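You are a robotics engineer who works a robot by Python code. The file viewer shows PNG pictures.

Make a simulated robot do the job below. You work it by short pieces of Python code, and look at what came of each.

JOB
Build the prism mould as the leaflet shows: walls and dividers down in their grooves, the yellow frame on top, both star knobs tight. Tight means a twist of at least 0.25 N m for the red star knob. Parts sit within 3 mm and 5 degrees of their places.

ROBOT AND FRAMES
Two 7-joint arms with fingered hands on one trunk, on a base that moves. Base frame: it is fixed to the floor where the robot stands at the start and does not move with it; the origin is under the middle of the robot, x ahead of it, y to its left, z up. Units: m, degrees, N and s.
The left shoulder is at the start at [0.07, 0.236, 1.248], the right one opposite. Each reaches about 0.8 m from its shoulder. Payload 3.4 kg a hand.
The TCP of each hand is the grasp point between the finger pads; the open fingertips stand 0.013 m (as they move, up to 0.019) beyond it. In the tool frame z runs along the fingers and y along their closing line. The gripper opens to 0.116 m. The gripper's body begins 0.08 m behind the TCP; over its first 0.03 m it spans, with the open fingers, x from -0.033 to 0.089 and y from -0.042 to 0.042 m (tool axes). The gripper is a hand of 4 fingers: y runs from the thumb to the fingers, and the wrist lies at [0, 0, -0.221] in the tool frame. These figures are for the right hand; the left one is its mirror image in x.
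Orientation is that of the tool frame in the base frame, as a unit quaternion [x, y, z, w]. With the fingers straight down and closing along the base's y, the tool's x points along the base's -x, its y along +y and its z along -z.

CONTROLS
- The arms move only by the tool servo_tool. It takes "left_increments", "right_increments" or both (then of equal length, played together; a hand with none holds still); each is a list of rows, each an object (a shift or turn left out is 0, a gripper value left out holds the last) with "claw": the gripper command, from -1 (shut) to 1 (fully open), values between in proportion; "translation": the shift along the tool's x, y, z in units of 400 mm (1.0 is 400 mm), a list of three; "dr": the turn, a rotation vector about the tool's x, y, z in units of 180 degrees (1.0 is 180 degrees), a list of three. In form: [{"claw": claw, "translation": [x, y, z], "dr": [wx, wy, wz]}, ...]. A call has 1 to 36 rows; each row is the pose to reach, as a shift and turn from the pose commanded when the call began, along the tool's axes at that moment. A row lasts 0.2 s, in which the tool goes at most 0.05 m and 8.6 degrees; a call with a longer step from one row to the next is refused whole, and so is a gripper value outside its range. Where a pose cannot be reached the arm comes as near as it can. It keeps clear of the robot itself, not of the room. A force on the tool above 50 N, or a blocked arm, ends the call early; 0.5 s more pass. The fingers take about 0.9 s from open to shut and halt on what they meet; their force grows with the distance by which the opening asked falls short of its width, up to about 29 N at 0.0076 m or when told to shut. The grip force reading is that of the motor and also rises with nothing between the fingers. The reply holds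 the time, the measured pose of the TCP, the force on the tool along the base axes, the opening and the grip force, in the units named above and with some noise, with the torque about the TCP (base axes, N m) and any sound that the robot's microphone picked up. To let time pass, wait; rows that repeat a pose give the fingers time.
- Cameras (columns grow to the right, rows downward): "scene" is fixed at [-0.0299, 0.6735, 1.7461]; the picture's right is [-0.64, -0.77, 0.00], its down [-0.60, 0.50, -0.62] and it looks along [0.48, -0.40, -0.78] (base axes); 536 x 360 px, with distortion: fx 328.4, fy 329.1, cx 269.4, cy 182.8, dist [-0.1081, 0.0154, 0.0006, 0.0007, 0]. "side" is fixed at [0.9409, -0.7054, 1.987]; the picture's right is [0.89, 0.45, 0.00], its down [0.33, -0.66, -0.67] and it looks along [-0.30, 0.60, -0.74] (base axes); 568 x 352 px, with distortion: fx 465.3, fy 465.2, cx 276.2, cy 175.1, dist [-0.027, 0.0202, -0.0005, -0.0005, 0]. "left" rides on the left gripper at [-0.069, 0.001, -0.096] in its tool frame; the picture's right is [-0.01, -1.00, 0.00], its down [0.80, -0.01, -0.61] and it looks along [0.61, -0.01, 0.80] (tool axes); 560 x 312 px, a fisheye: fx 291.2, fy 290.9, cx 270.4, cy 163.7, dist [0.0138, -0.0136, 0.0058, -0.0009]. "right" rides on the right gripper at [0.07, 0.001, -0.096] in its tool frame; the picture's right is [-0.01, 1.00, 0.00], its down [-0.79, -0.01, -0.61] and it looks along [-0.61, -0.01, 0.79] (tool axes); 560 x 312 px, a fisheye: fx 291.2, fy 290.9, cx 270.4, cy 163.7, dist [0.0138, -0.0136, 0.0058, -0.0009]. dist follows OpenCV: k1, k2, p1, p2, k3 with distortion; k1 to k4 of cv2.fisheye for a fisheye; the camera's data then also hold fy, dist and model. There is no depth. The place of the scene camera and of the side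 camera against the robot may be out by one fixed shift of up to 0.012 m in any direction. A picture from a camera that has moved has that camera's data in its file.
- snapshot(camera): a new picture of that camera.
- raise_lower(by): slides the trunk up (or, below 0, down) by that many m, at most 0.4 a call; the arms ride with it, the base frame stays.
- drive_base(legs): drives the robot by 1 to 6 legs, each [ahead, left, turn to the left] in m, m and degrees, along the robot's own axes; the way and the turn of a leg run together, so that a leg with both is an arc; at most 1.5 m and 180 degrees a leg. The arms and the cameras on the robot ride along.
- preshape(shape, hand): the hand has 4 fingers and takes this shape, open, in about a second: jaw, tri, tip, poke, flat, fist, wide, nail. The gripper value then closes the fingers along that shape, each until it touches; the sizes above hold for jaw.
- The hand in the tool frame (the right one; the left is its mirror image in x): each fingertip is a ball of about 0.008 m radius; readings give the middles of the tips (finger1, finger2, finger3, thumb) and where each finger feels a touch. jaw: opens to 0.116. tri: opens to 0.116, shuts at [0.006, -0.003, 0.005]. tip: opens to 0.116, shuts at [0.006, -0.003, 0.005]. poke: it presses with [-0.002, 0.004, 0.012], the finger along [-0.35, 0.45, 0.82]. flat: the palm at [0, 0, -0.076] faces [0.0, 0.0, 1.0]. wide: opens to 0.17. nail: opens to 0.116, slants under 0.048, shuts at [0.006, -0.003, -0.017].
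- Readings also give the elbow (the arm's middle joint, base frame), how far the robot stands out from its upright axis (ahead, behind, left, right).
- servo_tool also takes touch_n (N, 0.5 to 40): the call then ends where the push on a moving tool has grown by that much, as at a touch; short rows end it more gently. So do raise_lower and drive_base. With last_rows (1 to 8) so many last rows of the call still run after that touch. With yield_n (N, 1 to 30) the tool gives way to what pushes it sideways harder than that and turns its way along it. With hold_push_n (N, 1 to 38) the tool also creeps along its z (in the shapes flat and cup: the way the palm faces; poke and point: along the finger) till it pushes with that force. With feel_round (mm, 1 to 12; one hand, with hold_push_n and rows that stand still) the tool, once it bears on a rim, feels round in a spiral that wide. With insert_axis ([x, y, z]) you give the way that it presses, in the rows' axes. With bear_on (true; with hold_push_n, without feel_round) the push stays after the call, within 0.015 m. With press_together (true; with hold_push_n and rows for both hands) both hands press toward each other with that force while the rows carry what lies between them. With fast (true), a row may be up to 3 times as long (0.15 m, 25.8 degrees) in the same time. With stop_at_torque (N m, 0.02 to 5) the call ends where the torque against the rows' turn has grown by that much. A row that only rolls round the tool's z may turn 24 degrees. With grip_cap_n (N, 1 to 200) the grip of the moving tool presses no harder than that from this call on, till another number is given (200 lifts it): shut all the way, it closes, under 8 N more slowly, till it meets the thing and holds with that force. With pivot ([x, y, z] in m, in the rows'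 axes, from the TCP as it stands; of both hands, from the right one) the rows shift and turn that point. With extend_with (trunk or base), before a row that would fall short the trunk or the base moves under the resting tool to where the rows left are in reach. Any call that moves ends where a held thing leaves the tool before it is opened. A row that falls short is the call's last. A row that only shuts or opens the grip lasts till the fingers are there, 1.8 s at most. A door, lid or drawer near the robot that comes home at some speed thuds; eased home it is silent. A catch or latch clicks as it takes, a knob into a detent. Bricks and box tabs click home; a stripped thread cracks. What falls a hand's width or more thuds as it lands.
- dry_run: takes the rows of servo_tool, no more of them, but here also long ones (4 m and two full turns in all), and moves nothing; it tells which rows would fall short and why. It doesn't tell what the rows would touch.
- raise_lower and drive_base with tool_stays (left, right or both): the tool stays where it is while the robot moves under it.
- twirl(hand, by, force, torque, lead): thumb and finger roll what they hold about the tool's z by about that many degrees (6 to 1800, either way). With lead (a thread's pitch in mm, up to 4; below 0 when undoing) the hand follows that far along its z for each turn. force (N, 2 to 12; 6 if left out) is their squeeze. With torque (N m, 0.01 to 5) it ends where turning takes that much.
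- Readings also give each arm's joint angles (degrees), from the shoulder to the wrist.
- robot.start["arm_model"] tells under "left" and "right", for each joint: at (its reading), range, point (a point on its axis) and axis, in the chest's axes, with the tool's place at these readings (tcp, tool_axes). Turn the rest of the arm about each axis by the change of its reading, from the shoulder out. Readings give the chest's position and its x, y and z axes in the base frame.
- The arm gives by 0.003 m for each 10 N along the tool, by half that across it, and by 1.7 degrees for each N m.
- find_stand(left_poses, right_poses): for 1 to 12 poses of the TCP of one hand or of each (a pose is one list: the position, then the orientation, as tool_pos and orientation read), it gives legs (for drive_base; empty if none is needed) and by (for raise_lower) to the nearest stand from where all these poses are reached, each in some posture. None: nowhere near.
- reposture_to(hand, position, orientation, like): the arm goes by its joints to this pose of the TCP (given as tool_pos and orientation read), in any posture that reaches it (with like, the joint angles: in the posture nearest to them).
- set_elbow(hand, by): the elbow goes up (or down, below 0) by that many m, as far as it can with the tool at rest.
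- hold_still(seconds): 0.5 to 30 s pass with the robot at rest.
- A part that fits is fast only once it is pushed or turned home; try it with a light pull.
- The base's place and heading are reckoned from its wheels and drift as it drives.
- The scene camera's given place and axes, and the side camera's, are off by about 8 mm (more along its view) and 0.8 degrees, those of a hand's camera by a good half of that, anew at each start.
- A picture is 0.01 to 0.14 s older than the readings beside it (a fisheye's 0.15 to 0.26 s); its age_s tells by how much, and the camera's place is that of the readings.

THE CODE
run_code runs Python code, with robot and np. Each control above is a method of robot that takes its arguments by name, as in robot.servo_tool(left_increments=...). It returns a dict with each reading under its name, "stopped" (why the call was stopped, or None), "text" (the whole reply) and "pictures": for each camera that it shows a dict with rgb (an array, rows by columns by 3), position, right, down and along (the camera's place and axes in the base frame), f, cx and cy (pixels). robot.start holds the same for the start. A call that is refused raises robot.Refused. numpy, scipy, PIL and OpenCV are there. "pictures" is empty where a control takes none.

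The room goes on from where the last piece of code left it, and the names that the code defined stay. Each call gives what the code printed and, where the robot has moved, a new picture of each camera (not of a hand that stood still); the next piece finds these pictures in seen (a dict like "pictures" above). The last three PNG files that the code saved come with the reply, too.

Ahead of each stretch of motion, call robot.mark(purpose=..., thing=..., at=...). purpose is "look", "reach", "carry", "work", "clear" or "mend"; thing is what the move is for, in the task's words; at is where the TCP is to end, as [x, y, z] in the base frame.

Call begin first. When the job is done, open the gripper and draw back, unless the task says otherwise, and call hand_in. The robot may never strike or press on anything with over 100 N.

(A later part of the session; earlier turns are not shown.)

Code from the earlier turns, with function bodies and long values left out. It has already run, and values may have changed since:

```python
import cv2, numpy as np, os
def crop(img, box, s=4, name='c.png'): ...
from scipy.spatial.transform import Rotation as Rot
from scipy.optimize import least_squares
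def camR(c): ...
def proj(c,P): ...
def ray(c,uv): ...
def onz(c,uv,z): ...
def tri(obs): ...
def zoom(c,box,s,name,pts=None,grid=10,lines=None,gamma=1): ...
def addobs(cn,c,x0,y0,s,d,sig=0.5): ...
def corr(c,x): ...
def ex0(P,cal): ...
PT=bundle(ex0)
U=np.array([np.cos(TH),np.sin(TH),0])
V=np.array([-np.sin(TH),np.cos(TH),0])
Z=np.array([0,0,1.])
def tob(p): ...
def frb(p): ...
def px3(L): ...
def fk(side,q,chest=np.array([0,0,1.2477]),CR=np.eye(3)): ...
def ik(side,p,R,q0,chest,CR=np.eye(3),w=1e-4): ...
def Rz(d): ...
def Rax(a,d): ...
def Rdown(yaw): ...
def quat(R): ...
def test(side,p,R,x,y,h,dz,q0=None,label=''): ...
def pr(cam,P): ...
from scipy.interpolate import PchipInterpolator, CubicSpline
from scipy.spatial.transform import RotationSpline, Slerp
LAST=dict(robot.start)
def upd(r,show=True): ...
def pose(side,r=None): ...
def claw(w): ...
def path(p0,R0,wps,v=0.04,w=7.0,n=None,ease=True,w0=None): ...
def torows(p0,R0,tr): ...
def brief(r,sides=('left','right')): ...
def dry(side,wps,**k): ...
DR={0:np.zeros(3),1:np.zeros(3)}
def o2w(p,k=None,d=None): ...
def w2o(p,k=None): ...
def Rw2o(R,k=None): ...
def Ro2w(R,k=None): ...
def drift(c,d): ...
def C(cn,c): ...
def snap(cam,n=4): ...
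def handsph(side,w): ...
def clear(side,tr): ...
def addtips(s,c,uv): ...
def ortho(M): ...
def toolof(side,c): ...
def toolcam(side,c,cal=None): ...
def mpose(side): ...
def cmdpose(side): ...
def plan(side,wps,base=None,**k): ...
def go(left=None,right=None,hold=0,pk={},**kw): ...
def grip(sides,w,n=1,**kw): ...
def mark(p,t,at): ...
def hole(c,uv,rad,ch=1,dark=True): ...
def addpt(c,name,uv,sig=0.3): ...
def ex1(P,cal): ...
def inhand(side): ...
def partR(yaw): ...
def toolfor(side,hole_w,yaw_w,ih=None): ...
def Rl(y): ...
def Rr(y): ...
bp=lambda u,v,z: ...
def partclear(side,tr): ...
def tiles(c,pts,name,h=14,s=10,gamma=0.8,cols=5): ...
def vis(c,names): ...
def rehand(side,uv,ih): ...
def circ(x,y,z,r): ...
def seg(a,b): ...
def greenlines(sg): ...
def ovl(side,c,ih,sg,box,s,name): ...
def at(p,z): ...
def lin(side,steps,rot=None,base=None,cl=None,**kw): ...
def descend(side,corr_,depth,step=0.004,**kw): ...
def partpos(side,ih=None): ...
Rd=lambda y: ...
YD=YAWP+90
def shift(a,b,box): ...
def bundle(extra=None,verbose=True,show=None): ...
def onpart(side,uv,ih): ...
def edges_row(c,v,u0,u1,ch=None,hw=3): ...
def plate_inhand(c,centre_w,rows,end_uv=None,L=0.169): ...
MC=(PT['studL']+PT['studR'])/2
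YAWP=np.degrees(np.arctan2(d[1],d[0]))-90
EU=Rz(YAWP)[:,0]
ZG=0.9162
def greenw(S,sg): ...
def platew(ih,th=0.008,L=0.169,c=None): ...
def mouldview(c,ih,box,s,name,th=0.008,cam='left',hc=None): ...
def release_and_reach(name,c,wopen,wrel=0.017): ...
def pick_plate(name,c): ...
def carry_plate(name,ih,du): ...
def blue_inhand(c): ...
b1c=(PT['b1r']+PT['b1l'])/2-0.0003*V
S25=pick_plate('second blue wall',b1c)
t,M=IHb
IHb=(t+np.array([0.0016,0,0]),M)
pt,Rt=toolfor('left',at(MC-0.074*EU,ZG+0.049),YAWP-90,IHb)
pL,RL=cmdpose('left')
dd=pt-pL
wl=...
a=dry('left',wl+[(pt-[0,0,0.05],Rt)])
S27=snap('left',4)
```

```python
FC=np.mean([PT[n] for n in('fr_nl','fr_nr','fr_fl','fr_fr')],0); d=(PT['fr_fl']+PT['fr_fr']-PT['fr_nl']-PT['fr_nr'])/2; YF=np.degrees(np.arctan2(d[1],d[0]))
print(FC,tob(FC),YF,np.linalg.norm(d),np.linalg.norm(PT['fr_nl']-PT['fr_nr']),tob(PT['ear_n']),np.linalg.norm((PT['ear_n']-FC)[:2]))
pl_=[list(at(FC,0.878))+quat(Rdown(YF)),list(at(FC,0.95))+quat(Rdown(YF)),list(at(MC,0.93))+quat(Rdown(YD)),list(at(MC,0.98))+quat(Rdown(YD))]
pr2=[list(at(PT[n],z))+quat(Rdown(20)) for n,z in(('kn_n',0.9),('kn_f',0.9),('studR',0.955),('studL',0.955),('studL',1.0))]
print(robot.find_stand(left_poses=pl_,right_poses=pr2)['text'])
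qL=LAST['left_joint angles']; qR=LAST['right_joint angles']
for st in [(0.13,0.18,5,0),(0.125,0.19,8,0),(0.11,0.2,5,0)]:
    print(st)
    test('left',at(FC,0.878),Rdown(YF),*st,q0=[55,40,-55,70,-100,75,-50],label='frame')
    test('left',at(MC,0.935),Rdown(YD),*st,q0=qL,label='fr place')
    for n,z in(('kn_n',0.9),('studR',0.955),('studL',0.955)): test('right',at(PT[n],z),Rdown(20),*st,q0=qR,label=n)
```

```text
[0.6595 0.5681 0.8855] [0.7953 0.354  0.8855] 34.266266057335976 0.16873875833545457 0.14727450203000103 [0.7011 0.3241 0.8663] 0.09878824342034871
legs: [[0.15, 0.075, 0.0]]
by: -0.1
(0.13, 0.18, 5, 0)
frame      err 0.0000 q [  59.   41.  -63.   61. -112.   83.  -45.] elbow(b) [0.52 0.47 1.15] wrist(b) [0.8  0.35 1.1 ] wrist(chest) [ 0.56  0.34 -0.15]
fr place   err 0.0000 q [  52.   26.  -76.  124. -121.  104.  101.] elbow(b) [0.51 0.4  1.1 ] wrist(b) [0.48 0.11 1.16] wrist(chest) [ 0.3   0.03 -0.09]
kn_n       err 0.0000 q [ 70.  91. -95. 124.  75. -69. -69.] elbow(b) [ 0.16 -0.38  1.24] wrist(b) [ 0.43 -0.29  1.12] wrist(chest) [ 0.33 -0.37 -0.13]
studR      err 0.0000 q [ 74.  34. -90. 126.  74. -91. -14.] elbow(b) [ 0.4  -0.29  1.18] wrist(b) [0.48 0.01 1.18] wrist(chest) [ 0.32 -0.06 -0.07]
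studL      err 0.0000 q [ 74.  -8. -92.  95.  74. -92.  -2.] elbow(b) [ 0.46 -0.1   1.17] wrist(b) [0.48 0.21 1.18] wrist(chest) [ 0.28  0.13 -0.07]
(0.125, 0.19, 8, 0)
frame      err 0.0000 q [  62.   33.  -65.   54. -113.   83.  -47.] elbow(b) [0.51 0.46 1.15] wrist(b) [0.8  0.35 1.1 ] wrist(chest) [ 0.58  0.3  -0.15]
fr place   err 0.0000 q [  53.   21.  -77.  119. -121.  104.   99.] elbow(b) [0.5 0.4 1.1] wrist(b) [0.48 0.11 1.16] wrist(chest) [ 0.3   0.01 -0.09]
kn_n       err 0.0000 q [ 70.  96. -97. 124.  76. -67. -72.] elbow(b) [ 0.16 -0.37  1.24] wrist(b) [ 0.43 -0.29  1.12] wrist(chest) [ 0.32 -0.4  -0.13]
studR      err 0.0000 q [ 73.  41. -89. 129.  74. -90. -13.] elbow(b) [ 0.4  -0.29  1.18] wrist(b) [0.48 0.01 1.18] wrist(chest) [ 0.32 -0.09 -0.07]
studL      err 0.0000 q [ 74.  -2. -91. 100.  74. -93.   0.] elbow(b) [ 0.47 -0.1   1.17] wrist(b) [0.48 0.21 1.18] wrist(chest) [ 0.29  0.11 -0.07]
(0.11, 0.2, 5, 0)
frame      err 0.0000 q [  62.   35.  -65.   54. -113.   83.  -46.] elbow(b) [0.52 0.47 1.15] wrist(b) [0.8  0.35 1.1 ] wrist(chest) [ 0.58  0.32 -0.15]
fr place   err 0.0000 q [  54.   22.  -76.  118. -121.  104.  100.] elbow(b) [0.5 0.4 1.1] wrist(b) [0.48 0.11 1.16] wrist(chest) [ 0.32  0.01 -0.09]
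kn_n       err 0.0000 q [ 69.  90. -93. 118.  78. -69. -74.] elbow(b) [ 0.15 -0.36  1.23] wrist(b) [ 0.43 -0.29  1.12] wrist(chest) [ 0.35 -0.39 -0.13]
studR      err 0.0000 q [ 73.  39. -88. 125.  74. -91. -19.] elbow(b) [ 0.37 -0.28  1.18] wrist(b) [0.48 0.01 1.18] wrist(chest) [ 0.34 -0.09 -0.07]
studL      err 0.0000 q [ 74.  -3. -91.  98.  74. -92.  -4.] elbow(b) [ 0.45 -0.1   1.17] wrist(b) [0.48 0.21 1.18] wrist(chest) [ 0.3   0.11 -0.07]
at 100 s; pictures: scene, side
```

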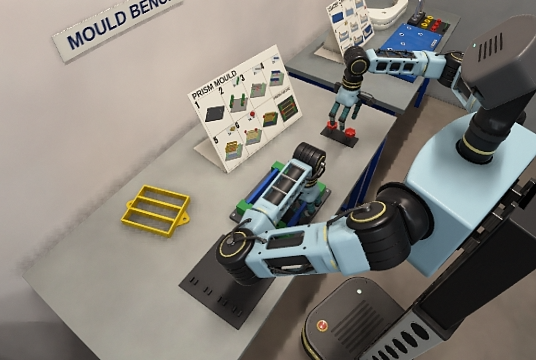

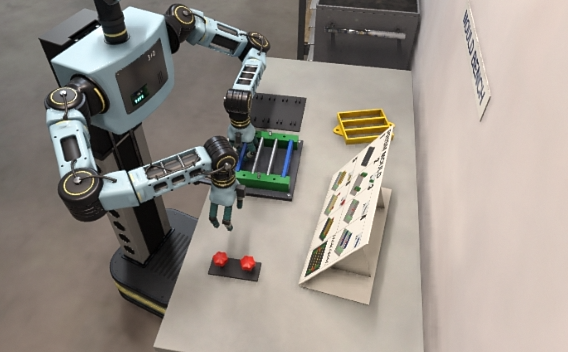

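```python
x0,y0,h0=LAST['robot x, y, heading']; print(x0,y0,h0)
x1,y1,h1=0.12,0.20,5.0
pre_f=w2o(at(FC,0.955)); Rf=Rd(YF)
Rb=Rz(h0-h1); p_pre=np.array([x0,y0,0])+Rb@(pre_f-np.array([x1,y1,0])); R_pre=Rb@Rf; print(tob(p_pre))
pL,RL=cmdpose('left')
mark('clear','second blue wall',pL+[0,0,0.05]); grip(['left'],0.021)
wl=[(pL+[0,0,0.05],RL,0.021,0.022),(at((pL+p_pre)/2,0.975),Rd(68),0.045),(p_pre,R_pre,0.066)]
a=dry('left',wl)
if 'every row' in a['text']:
    mark('reach','yellow frame',pre_f); go(left=wl)
    # the leg is an arc: way and turn run together
    dth=h1-h0; dv=Rz(-(h0+dth/2))@np.array([x1-x0,y1-y0,0])
    r=robot.drive_base(legs=[[float(dv[0]),float(dv[1]),float(dth)]]); upd(r,False); brief(r); print(r['robot x, y, heading'])
    DR[3]=DR[2].copy(); STAND=3
    S28={k:snap(k,5) for k in('left','right')}
    for c in S28.values(): c['stale']=True
    zoom(S28['left'],(0,0,560,312),3,'a.png',pts=proj(C('left',S28['left']),list(PT.values())),grid=20,gamma=0.8)
    zoom(S28['right'],(0,0,560,312),3,'b.png',pts=proj(C('right',S28['right']),list(PT.values())),grid=20,gamma=0.8)
```

```text
-0.0006 0.1033 -0.7
[0.667  0.2289 0.955 ]
t 100.9 stopped: None
left p [0.3529 0.2165 0.9063] b [0.4003 0.1056 0.9063] F [-1.2, 0.2, -0.2] T [-0.01, 0.02, -0.04] w 0.0216 gf 0.0 q [49.6, 42.7, -72.3, 123.2, -120.3, 95.9, 91.0] elb [0.383 0.41  1.111]
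  | left joints allow a turn about the tool's z of: [270.0, -100.0]
left tips [[-0.0192, 0.0187, 0.0049], [0.0191, 0.0175, 0.005], [0.0192, -0.0174, 0.0044], [-0.0195, -0.0182, 0.004]]
16 rows: every row is in reach
left fingertips at the last pose, as now bent (base frame): [[0.581, 0.436, 0.95], [0.547, 0.418, 0.95], [0.564, 0.387, 0.95], [0.598, 0.405, 0.95]]
t 104.6 stopped: None
left p [0.5736 0.4138 0.9544] b [0.6685 0.2309 0.9544] F [-0.1, -0.1, 0.0] T [0.0, 0.02, -0.01] w 0.0641 gf 0.1 q [68.7, 43.5, -67.6, 69.1, -106.6, 91.4, -38.8] elb [0.415 0.401 1.176]
  | left joints allow a turn about the tool's z of: [130.0, -210.0]
t 106.4 stopped: None
left p [0.6612 0.5655 0.9522] b [0.7961 0.351  0.9522] F [0.2, -0.6, 0.0] T [-0.01, 0.03, -0.03] w 0.0641 gf 0.0 q [68.7, 43.4, -67.6, 69.1, -106.7, 91.3, -38.7] elb [0.524 0.497 1.178]
right p [0.621  0.0581 1.01  ] b [ 0.6114 -0.1233  1.01  ] F [-0.1, 0.3, -0.6] T [-0.03, -0.06, 0.01] w 0.059 gf 0.1 q [82.3, 46.5, -82.9, 100.5, 85.0, -92.2, -46.7] elb [ 0.359 -0.304  1.223]
[0.1209, 0.2031, 5.3]
at 106 s; pictures: scene, right, left, side, a.png, b.png
```

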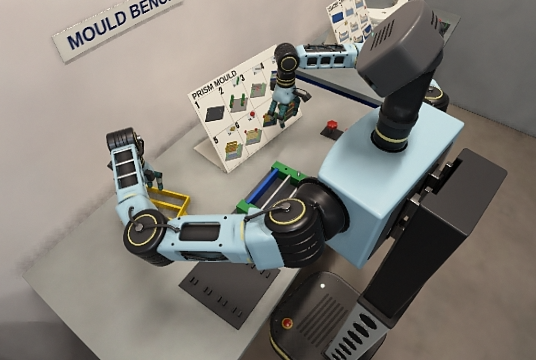

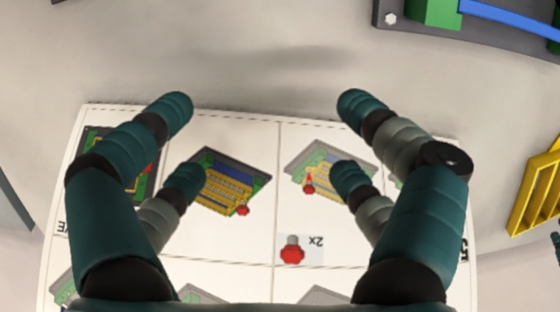

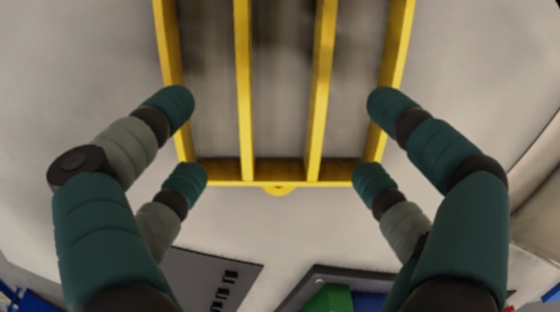

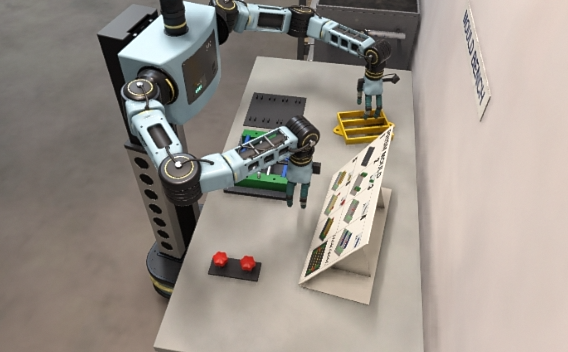

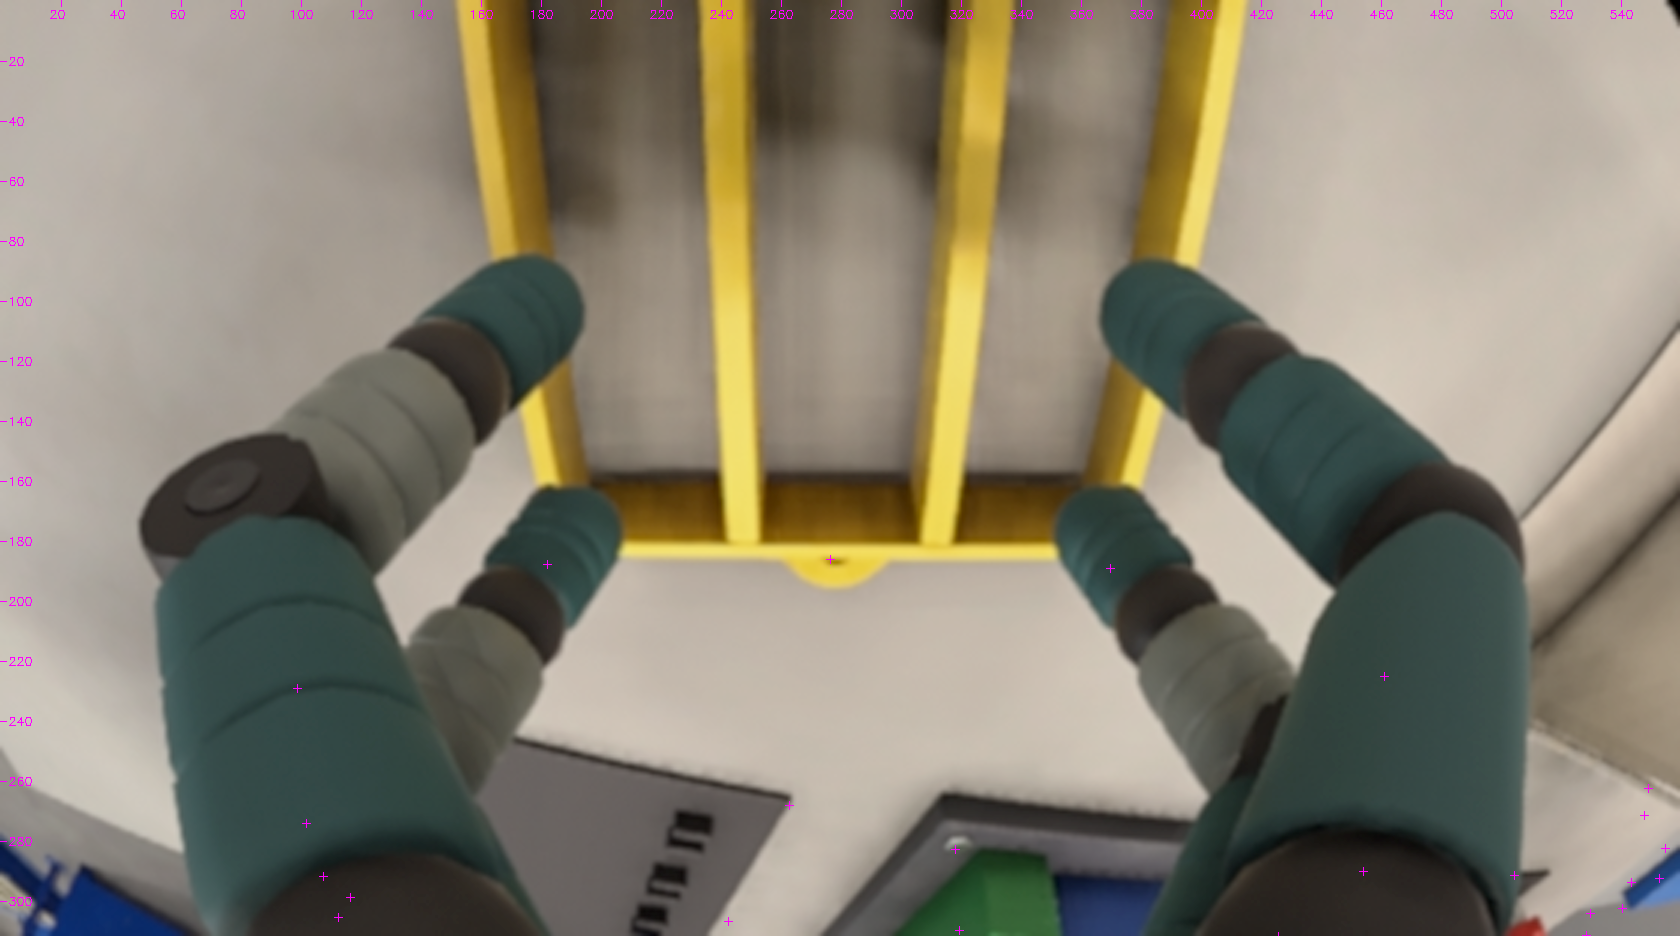

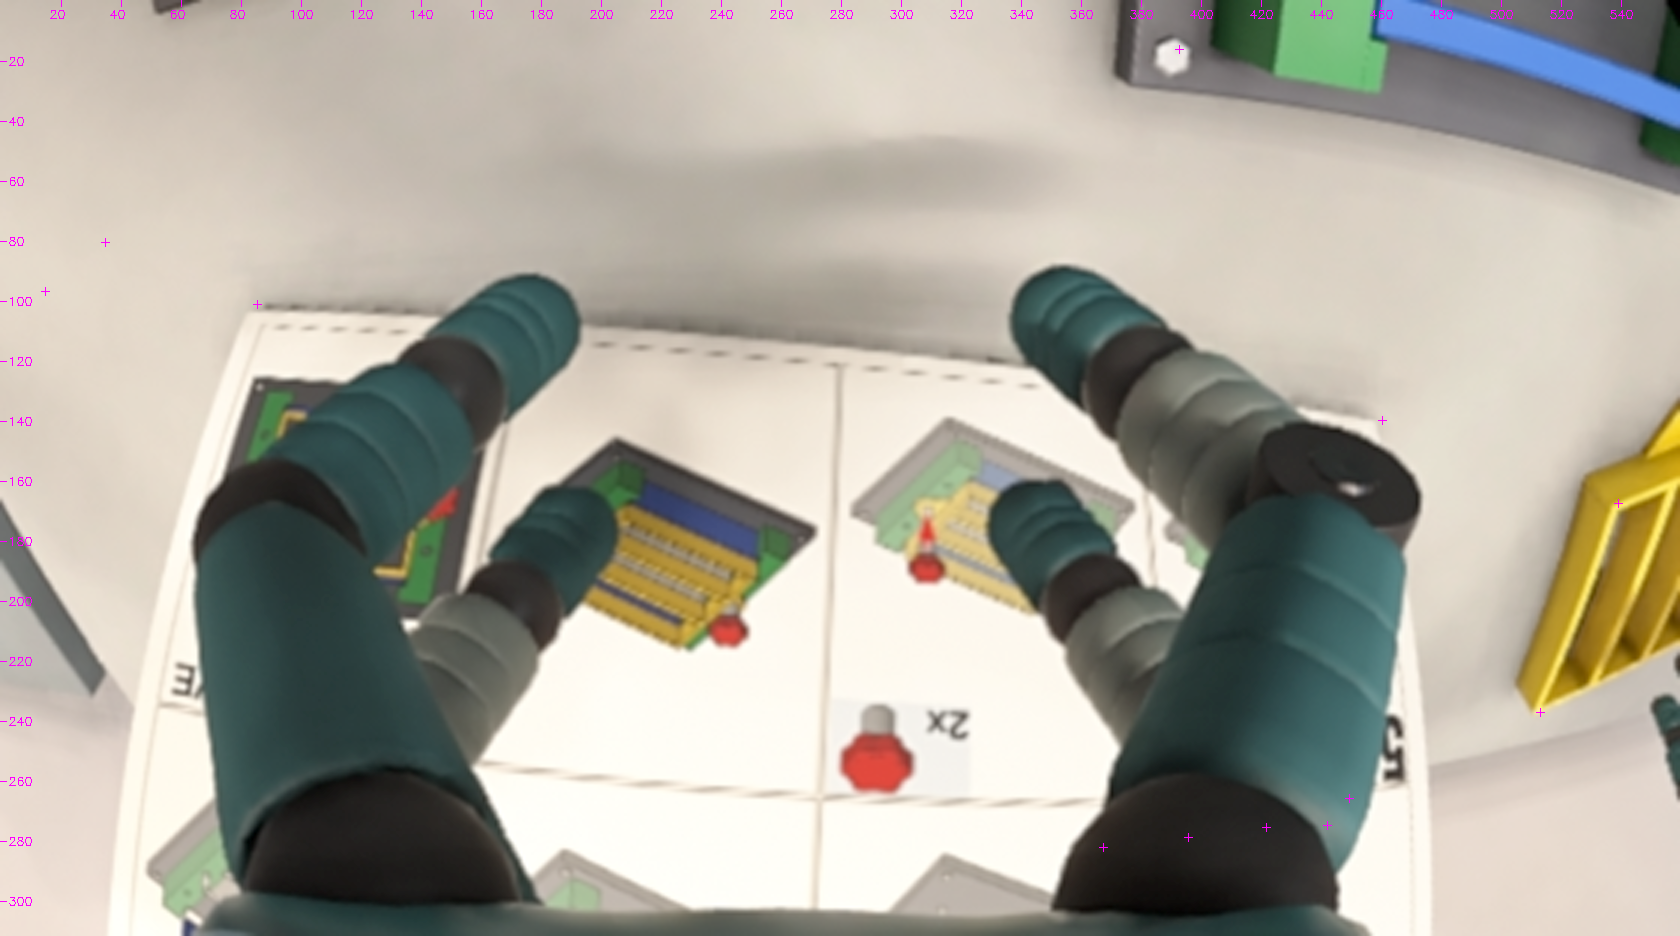

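```python
addobs('left',S28['left'],0,0,3,dict(rk_fr=(791,797),sc_fl=(958,845)),0.6)
addobs('right',S28['right'],0,0,3,dict(sc_fr=(1172,57),fr_nr=(1612,505),fr_fr=(1535,710)),0.7)
bundle(ex1,show=('fr_','ear','stud'))
c=S28['left']; ZF=np.mean([PT[n][2] for n in('fr_nl','fr_nr','fr_fl','fr_fr')]); FC=np.mean([PT[n] for n in('fr_nl','fr_nr','fr_fl','fr_fr')],0)
yel=lambda g:0.5*(g[...,0]+g[...,1])-g[...,2]
pts=[]
for v in(10,40,70,100,130,150):
    a=edges_row(c,v,222,262,yel)[0]; b=edges_row(c,v,300,348,yel)[1]; h=onz(C('left',c),[(a,v),(b,v)],ZF); pts.append(h.mean(0)); print(v,a,b,np.linalg.norm(h[0]-h[1]))
pts=np.array(pts); e=pts[0]-pts[-1]; e/=np.linalg.norm(e); print('yaw',np.degrees(np.arctan2(e[1],e[0])),YF)
hend=onz(C('left',c),[(279,186.3),(279,181)],ZF); print((hend-FC)@e, (pts-FC)@np.cross(Z,e))
print(tob(o2w(toolof('left',c)[0])),tob(FC))
```

```text
scene [ 5.8568 -9.6027 14.334 ] [-0.0009 -0.3203 -0.5092]
side [-1.8659  5.7438 -1.9729] [0.5087 0.069  0.3559]
left [-3.1761  1.3286  4.5793] [-0.5178 -0.313   0.4171]
right [ 1.4707  3.6024 -6.8441] [-0.2532  0.0267  0.2165]
drift 1 [1.4564 2.6089] 0.14522690967039276
drift 2 [1.3269 3.4023] 0.3061738823721329
drift 3 [-1.7025  2.8977] 0.35503095788697464
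studR [0.4763 0.0073 0.935 ] [('si', 0.4), ('ri', 0.2), ('sc', 0.4), ('ri', 0.1), ('ri', 0.2), ('ri', 0.3), ('ri', 0.3)]
studRb [0.4767 0.0069 0.8752] [('si', 0.1), ('ri', 0.2), ('ri', 0.1)]
studL [0.4772 0.2056 0.9345] [('si', 0.4), ('ri', 0.6), ('le', 0.5), ('le', 0.4), ('le', 0.2)]
studLb [0.4775 0.2055 0.8772] [('si', 0.4), ('ri', 0.2)]
ear_n [0.7012 0.3241 0.8663] [('ri', 0.2), ('sc', 0.4), ('si', 0.3), ('ri', 0.4), ('le', 0.2), ('le', 0.1)]
fr_nl [0.6934 0.3991 0.8854] [('ri', 0.6), ('sc', 0.3), ('si', 0.1), ('ri', 0.4), ('le', 0.6), ('le', 0.3), ('le', 0.1)]
fr_fr [0.8969 0.31   0.8852] [('sc', 0.2), ('si', 0.4), ('ri', 0.4)]
fr_nr [0.7363 0.2581 0.8853] [('sc', 0.1), ('si', 0.4), ('le', 0.1), ('ri', 0.1)]
fr_fl [0.8542 0.449  0.8854] [('sc', 0.2), ('si', 0.2), ('ri', 0.2)]
10 233.20000000000255 336.6000000000083 0.0557484034601962
40 234.3000000000028 334.05000000000774 0.05579290149927193
70 235.70000000000312 330.65000000000697 0.05550865489978838
100 237.10000000000343 327.6000000000063 0.05577345358014022
130 238.55000000000376 323.90000000000543 0.05596983116515715
150 239.70000000000402 321.25000000000483 0.05607241956702215
yaw 33.90892932447563 34.266266057335976
[-0.0852 -0.0799] [-0.0013 -0.0013 -0.0013 -0.0014 -0.0013 -0.0013]
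[0.7929 0.356  0.9537] [0.7952 0.354  0.8853]
at 106 s; pictures: none, as the robot has not moved
```

```python
eF=e.copy(); FCl=FC-0.0013*np.cross(Z,eF)-0.0006*eF
pg=w2o(at(FCl,0.8775)); Rf=Rd(34.0)
mark('reach','yellow frame',pg)
r=go(left=[(pg+[0,0,0.035],Rf,0.070,0.02),(pg,Rf,0.070,0.012)])
if r['stopped'] is None and abs(r['left_force'][2])<3:
    r=grip(['left'],0.0)
    S29=snap('left',5); zoom(S29,(0,0,560,312),3,'a.png',grid=20,gamma=0.8)
```

```text
t 108.4 stopped: None
left p [0.6619 0.5634 0.8774] b [0.7962 0.3487 0.8774] F [-1.3, 0.1, -0.4] T [0.02, -0.02, -0.02] w 0.068 gf 0.1 q [63.2, 38.8, -70.2, 60.6, -109.3, 81.9, -42.1] elb [0.523 0.478 1.152]
  | left joints allow a turn about the tool's z of: [130.0, -220.0]
t 109.9 stopped: None
left p [0.662  0.5634 0.8771] b [0.7963 0.3487 0.8771] F [0.6, -0.9, 0.5] T [0.03, 0.01, -0.03] w 0.05 gf 28.6 q [63.2, 38.7, -70.2, 60.5, -109.4, 81.9, -42.1] elb [0.522 0.479 1.151]
  | left_touch: [[-0.0195, 0.0293, 0.0037], [0.0181, 0.0277, 0.0037], [0.0184, -0.0289, 0.0041], [-0.0188, -0.0276, 0.0043]]
  | left joints allow a turn about the tool's z of: [130.0, -220.0]
left tips [[-0.0184, 0.0328, 0.0034], [0.0192, 0.0332, 0.0036], [0.019, -0.0323, 0.0036], [-0.0185, -0.0321, 0.0037]]
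at 110 s; pictures: scene, left, side, a.png
```

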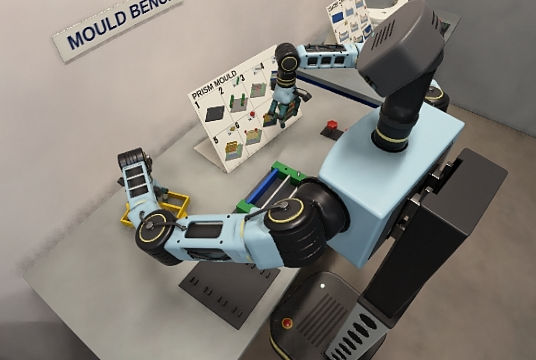

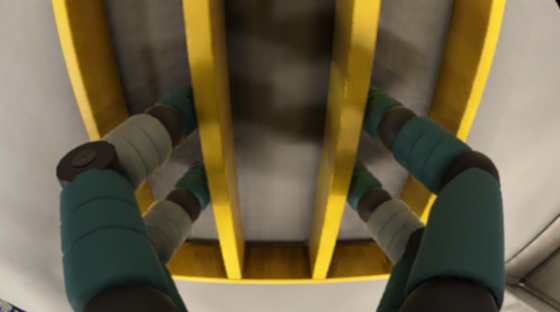

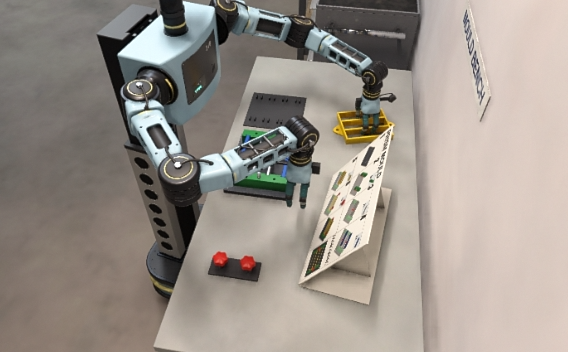

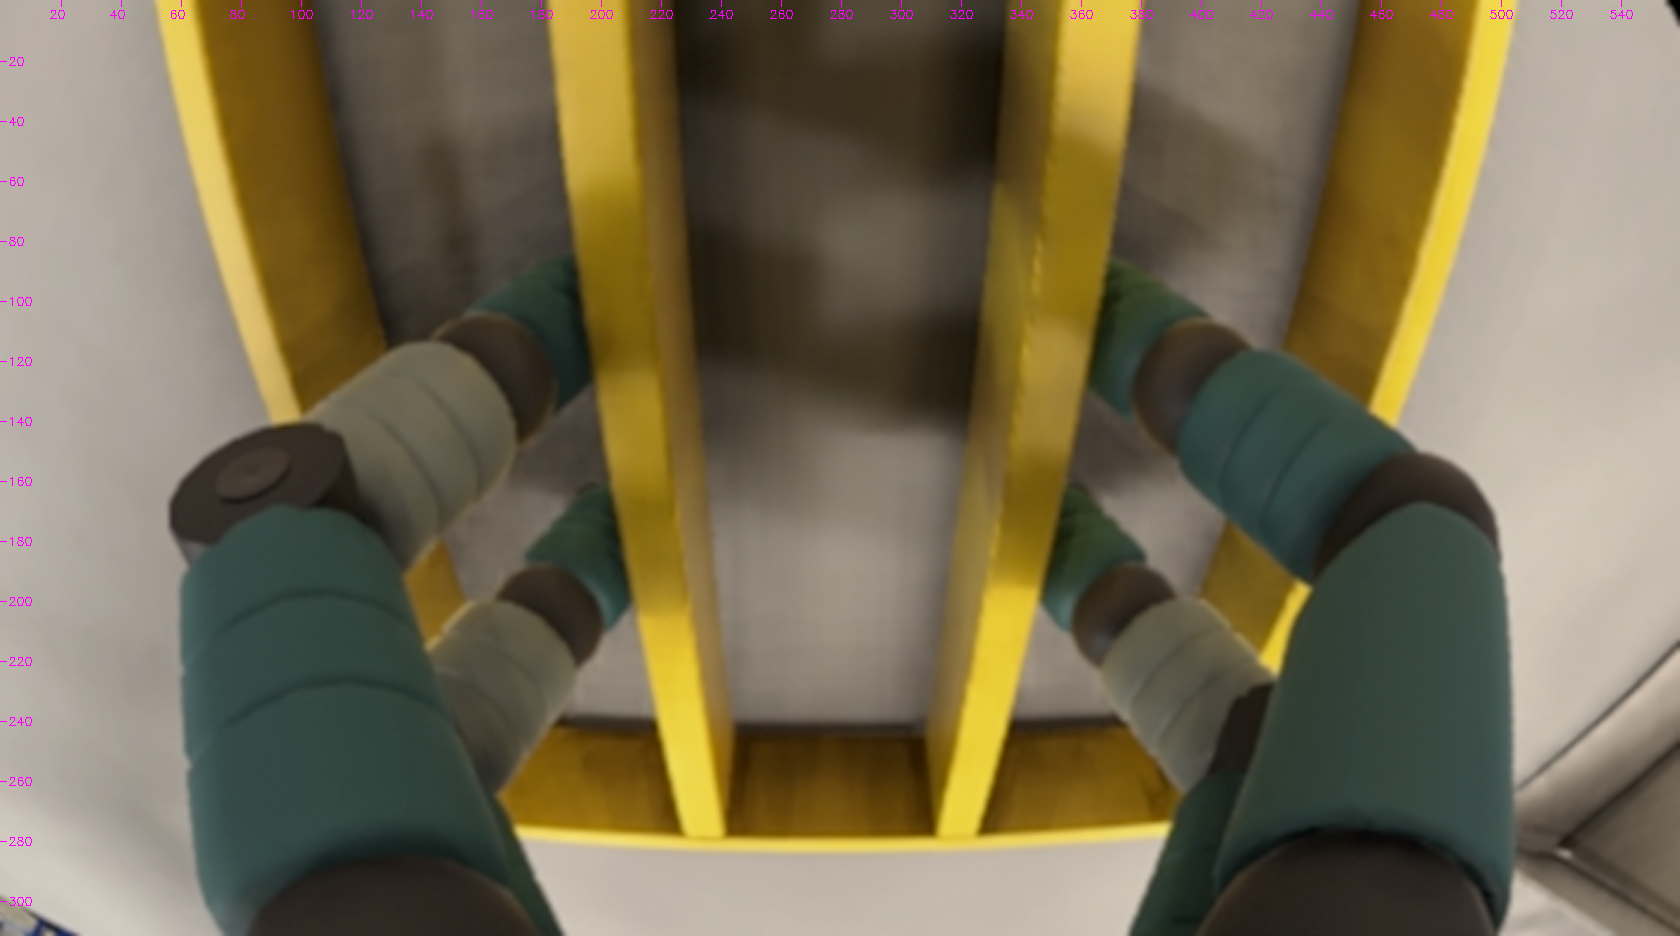

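```python
def edge_pt(c,p0,p1,f,sign):
    """strongest edge on the segment p0->p1"""
    p0=np.array(p0,float);p1=np.array(p1,float); n=int(np.linalg.norm(p1-p0)*20); d=(p1-p0)/np.linalg.norm(p1-p0); nn=np.array([-d[1],d[0]])
    g=f(c['rgb'].astype(np.float32)).astype(np.float32); s=np.linspace(0,1,n)[:,None]; P=p0+s*(p1-p0)
    from scipy.ndimage import map_coordinates,gaussian_filter1d
    I=np.mean([map_coordinates(g,[(P+k*nn)[:,1],(P+k*nn)[:,0]],order=3) for k in(-2,-1,0,1,2)],0)
    G=gaussian_filter1d(I,8,order=1)*sign; return P[G.argmax()]
FP=dict(rib=0.0279,out=0.0735,end=0.0848)
def fit_frame(c,ih,fixdims=True):
    tc=toolcam('left',c)
    segs=[('rib',1,s,x) for s in(1,-1) for x in(-.055,-.045,-.035,.045,.055,.065)]+[('out',1,s,x) for s in(1,-1) for x in(-.055,-.045,-.035,-.025)]+[('end',0,1,y) for y in(-.04,-.012,0,.012,.04)]
    t,M=ih
    for it in range(2):
        E=[]
        for nm,ax,s,o in segs:
            P=np.zeros(3); P[ax]=s*FP[nm]; P[1-ax]=o; Q=P.copy(); Q[ax]+=s*0.001
            a,b=proj(tc,np.array([P,Q])@M.T+t); dv=(b-a)/np.linalg.norm(b-a); w=4 if nm!='end' else 2.5
            if a[1]<4: continue
            E.append((nm,ax,s,edge_pt(c,a-w*dv,a+w*dv,yel,-1)))
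        rr=ray(tc,[e[3] for e in E])
        def res(x):
            M2=M@Rot.from_rotvec(x[3:6]).as_matrix(); t2=t+M@x[:3]; n=M2[:,2]; D=((t2-tc['position'])@n)/(rr@n)
            h=(tc['position']+rr*D[:,None]-t2)@M2
            return np.array([(h[i,e[1]]*e[2]-FP[e[0]]-(x[6] if e[0]=='out' else 0))/(0.0003 if e[0]=='end' else 0.0001) for i,e in enumerate(E)]+[x[6]/(0.0001 if fixdims else 0.002)])
        s_=least_squares(res,np.zeros(7),loss='soft_l1',x_scale=0.001); x=s_.x
        t=t+M@x[:3]; M=M@Rot.from_rotvec(x[3:6]).as_matrix()
        if not fixdims: FP['out']+=x[6]
    print('rms',np.sqrt(np.mean(s_.fun**2)).round(2),'t',t*1000,'rot',np.degrees(Rot.from_matrix(np.diag([1,-1,-1.]).T@M).as_rotvec()),FP)
    return t,M
p,R=toolof('left',S29); Mw=Rw2o(Rz(34+180)); ih0=(R.T@(w2o(at(FCl,ZF))-p),R.T@Mw); print(ih0[0]*1000,np.degrees(Rot.from_matrix(np.diag([1,-1,-1.]).T@ih0[1]).as_rotvec()))
pc,Rc=cmdpose('left'); print('cmd based',Rc.T@(w2o(at(FCl,ZF))-pc)*1000)
IHf=fit_frame(S29,(np.array([0.0005,0.0005,-0.009]),ih0[1]),False); IHf=fit_frame(S29,IHf,False)
def framelines(ih):
    t,M=ih; L=[seg((-.0848,y,0),(.0848,y,0)) for y in(-FP['out'],-.028,-.02,.02,.028,FP['out'])]+[seg((x,-.0735,z),(x,.0735,z)) for x,z in((.0848,0),(.0798,0),(.0798,-.022))]+[circ(.099,0,-.019,.0055)]
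    return [l@M.T+t for l in L]
zoom(S29,(0,0,560,312),3,'a.png',lines=[proj(toolcam('left',S29),l) for l in framelines(IHf)],grid=20,gamma=0.8);
```

```text
[ 0.8637 -1.8368 -8.6809] [0.3354 0.132  0.1201]
cmd based [ 0.0378 -0.2014 -8.6741]
rms 0.85 t [  1.1133   0.6811 -10.1852] rot [ 0.3864 -0.411   0.032 ] {'rib': 0.0279, 'out': np.float64(0.07385136714275756), 'end': 0.0848}
rms 0.56 t [  1.5935   0.6681 -10.1404] rot [ 0.3915 -0.3793  0.0638] {'rib': 0.0279, 'out': np.float64(0.07386218351501887), 'end': 0.0848}
at 110 s; pictures: scene, side, a.png
```

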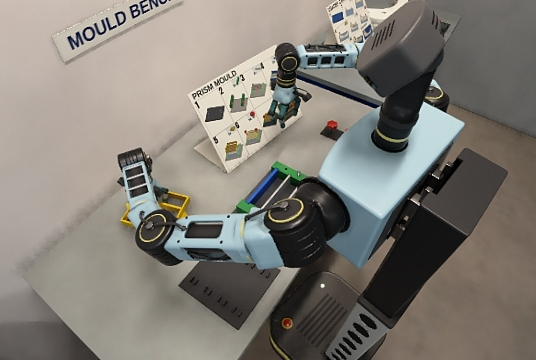

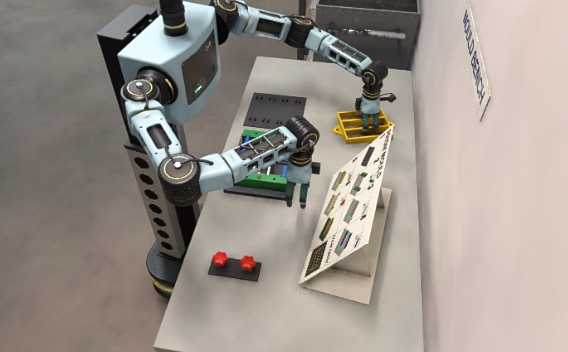

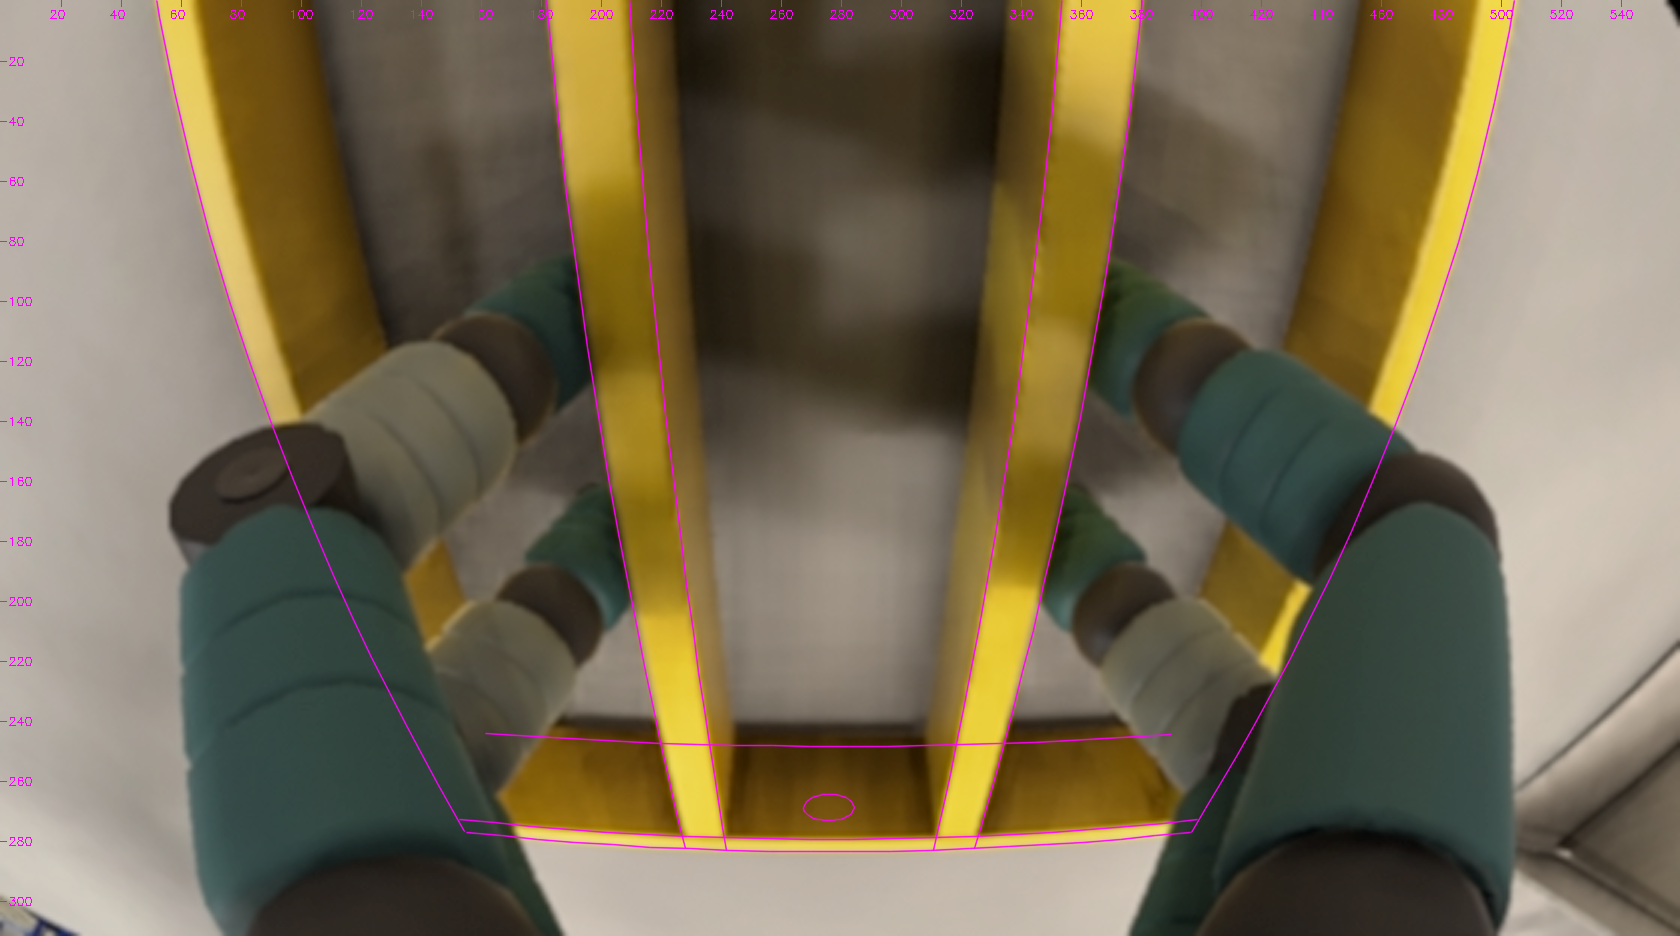

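```python
MC=(PT['studL']+PT['studR'])/2; d=PT['studL']-PT['studR']; YAWP=np.degrees(np.arctan2(d[1],d[0]))-90; EU=Rz(YAWP)[:,0]; EV=Rz(YAWP)[:,1]; ZS=MC[2]
IHf=(np.array([0.0012,0.0007,-0.0098]),IHf[1]@Rax([0,1,0],0.25))
pt,Rt=toolfor('left',at(MC,ZS+0.0245+0.009),YAWP-90,IHf); pL,RL=cmdpose('left'); dd=pt-pL; print(pt)
Rm=lambda f: Slerp([0,1],Rot.from_matrix([RL,Rt]))(f).as_matrix()
wl=[(pL+[0,0,0.025],RL,None,0.014),(at(pL+0.12*dd,0.955),Rm(0.1),None,0.03),(at(pL+0.5*dd+0.02*V,0.978),Rm(0.6)),(at(pL+0.93*dd,0.973),Rt),(pt,Rt,None,0.018)]
wr=[(bp(0.47,-0.185,0.995),Rd(20),0.056)]
a=dry('left',wl+[(pt-[0,0,0.03],Rt)]); b=dry('right',wr)
if 'every row' in a['text'] and 'every row' in b['text']:
    mark('carry','yellow frame',pt); go(left=wl,right=wr,hold=2)
    S30={k:snap(k,6) for k in('left','right','side')}
    IHf2=fit_frame(S30['left'],IHf); print(partpos('left',IHf2),tob(MC))
    zoom(S30['left'],(0,0,560,312),3,'a.png',lines=[proj(C('left',S30['left']),l) for l in greenw(PT['studR'],1)],grid=20,gamma=0.8)
    zoom(S30['right'],(0,0,560,312),3,'b.png',pts=proj(C('right',S30['right']),list(PT.values())),grid=20,gamma=0.8)
```

```text
[0.4278 0.2378 0.9584]
19 rows: every row is in reach
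left fingertips at the last pose, as now bent (base frame): [[0.391, 0.247, 0.925], [0.401, 0.21, 0.925], [0.464, 0.228, 0.925], [0.453, 0.265, 0.925]]
6 rows: every row is in reach
right fingertips at the last pose, as now bent (base frame): [[0.473, -0.016, 0.991], [0.508, -0.003, 0.991], [0.534, -0.073, 0.991], [0.498, -0.087, 0.991]]
t 114.7 stopped: None
left p [0.4269 0.2389 0.9588] b [0.4776 0.1057 0.9588] F [-0.2, 0.1, -1.1] T [-0.04, 0.0, -0.04] w 0.0498 gf 28.6 q [65.1, 22.1, -82.0, 121.3, -110.5, 100.2, 106.5] elb [0.539 0.398 1.14 ]
right p [ 0.5037 -0.0436  0.9949] b [ 0.4698 -0.1869  0.9949] F [-0.9, -0.3, -0.1] T [-0.01, -0.01, 0.02] w 0.0569 gf 0.0 q [76.6, 79.1, -81.8, 131.3, 84.9, -87.8, -52.4] elb [ 0.219 -0.363  1.231]
  | left_touch: [[-0.0192, 0.0279, 0.0045], [0.0194, 0.0279, 0.0033], [0.0192, -0.0283, 0.0043], [-0.0184, -0.0282, 0.0037]]
  | left joints allow a turn about the tool's z of: [280.0, -70.0]
  | right joints allow a turn about the tool's z of: [220.0, -120.0]
rms 1.15 t [ 2.3363  0.6014 -9.9456] rot [ 0.5008 -0.127   0.0968] {'rib': 0.0279, 'out': np.float64(0.07386218351501887), 'end': 0.0848}
[0.4763 0.1064 0.9691] [0.4767 0.1065 0.9348]
at 115 s; pictures: scene, right, left, side, a.png, b.png
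```

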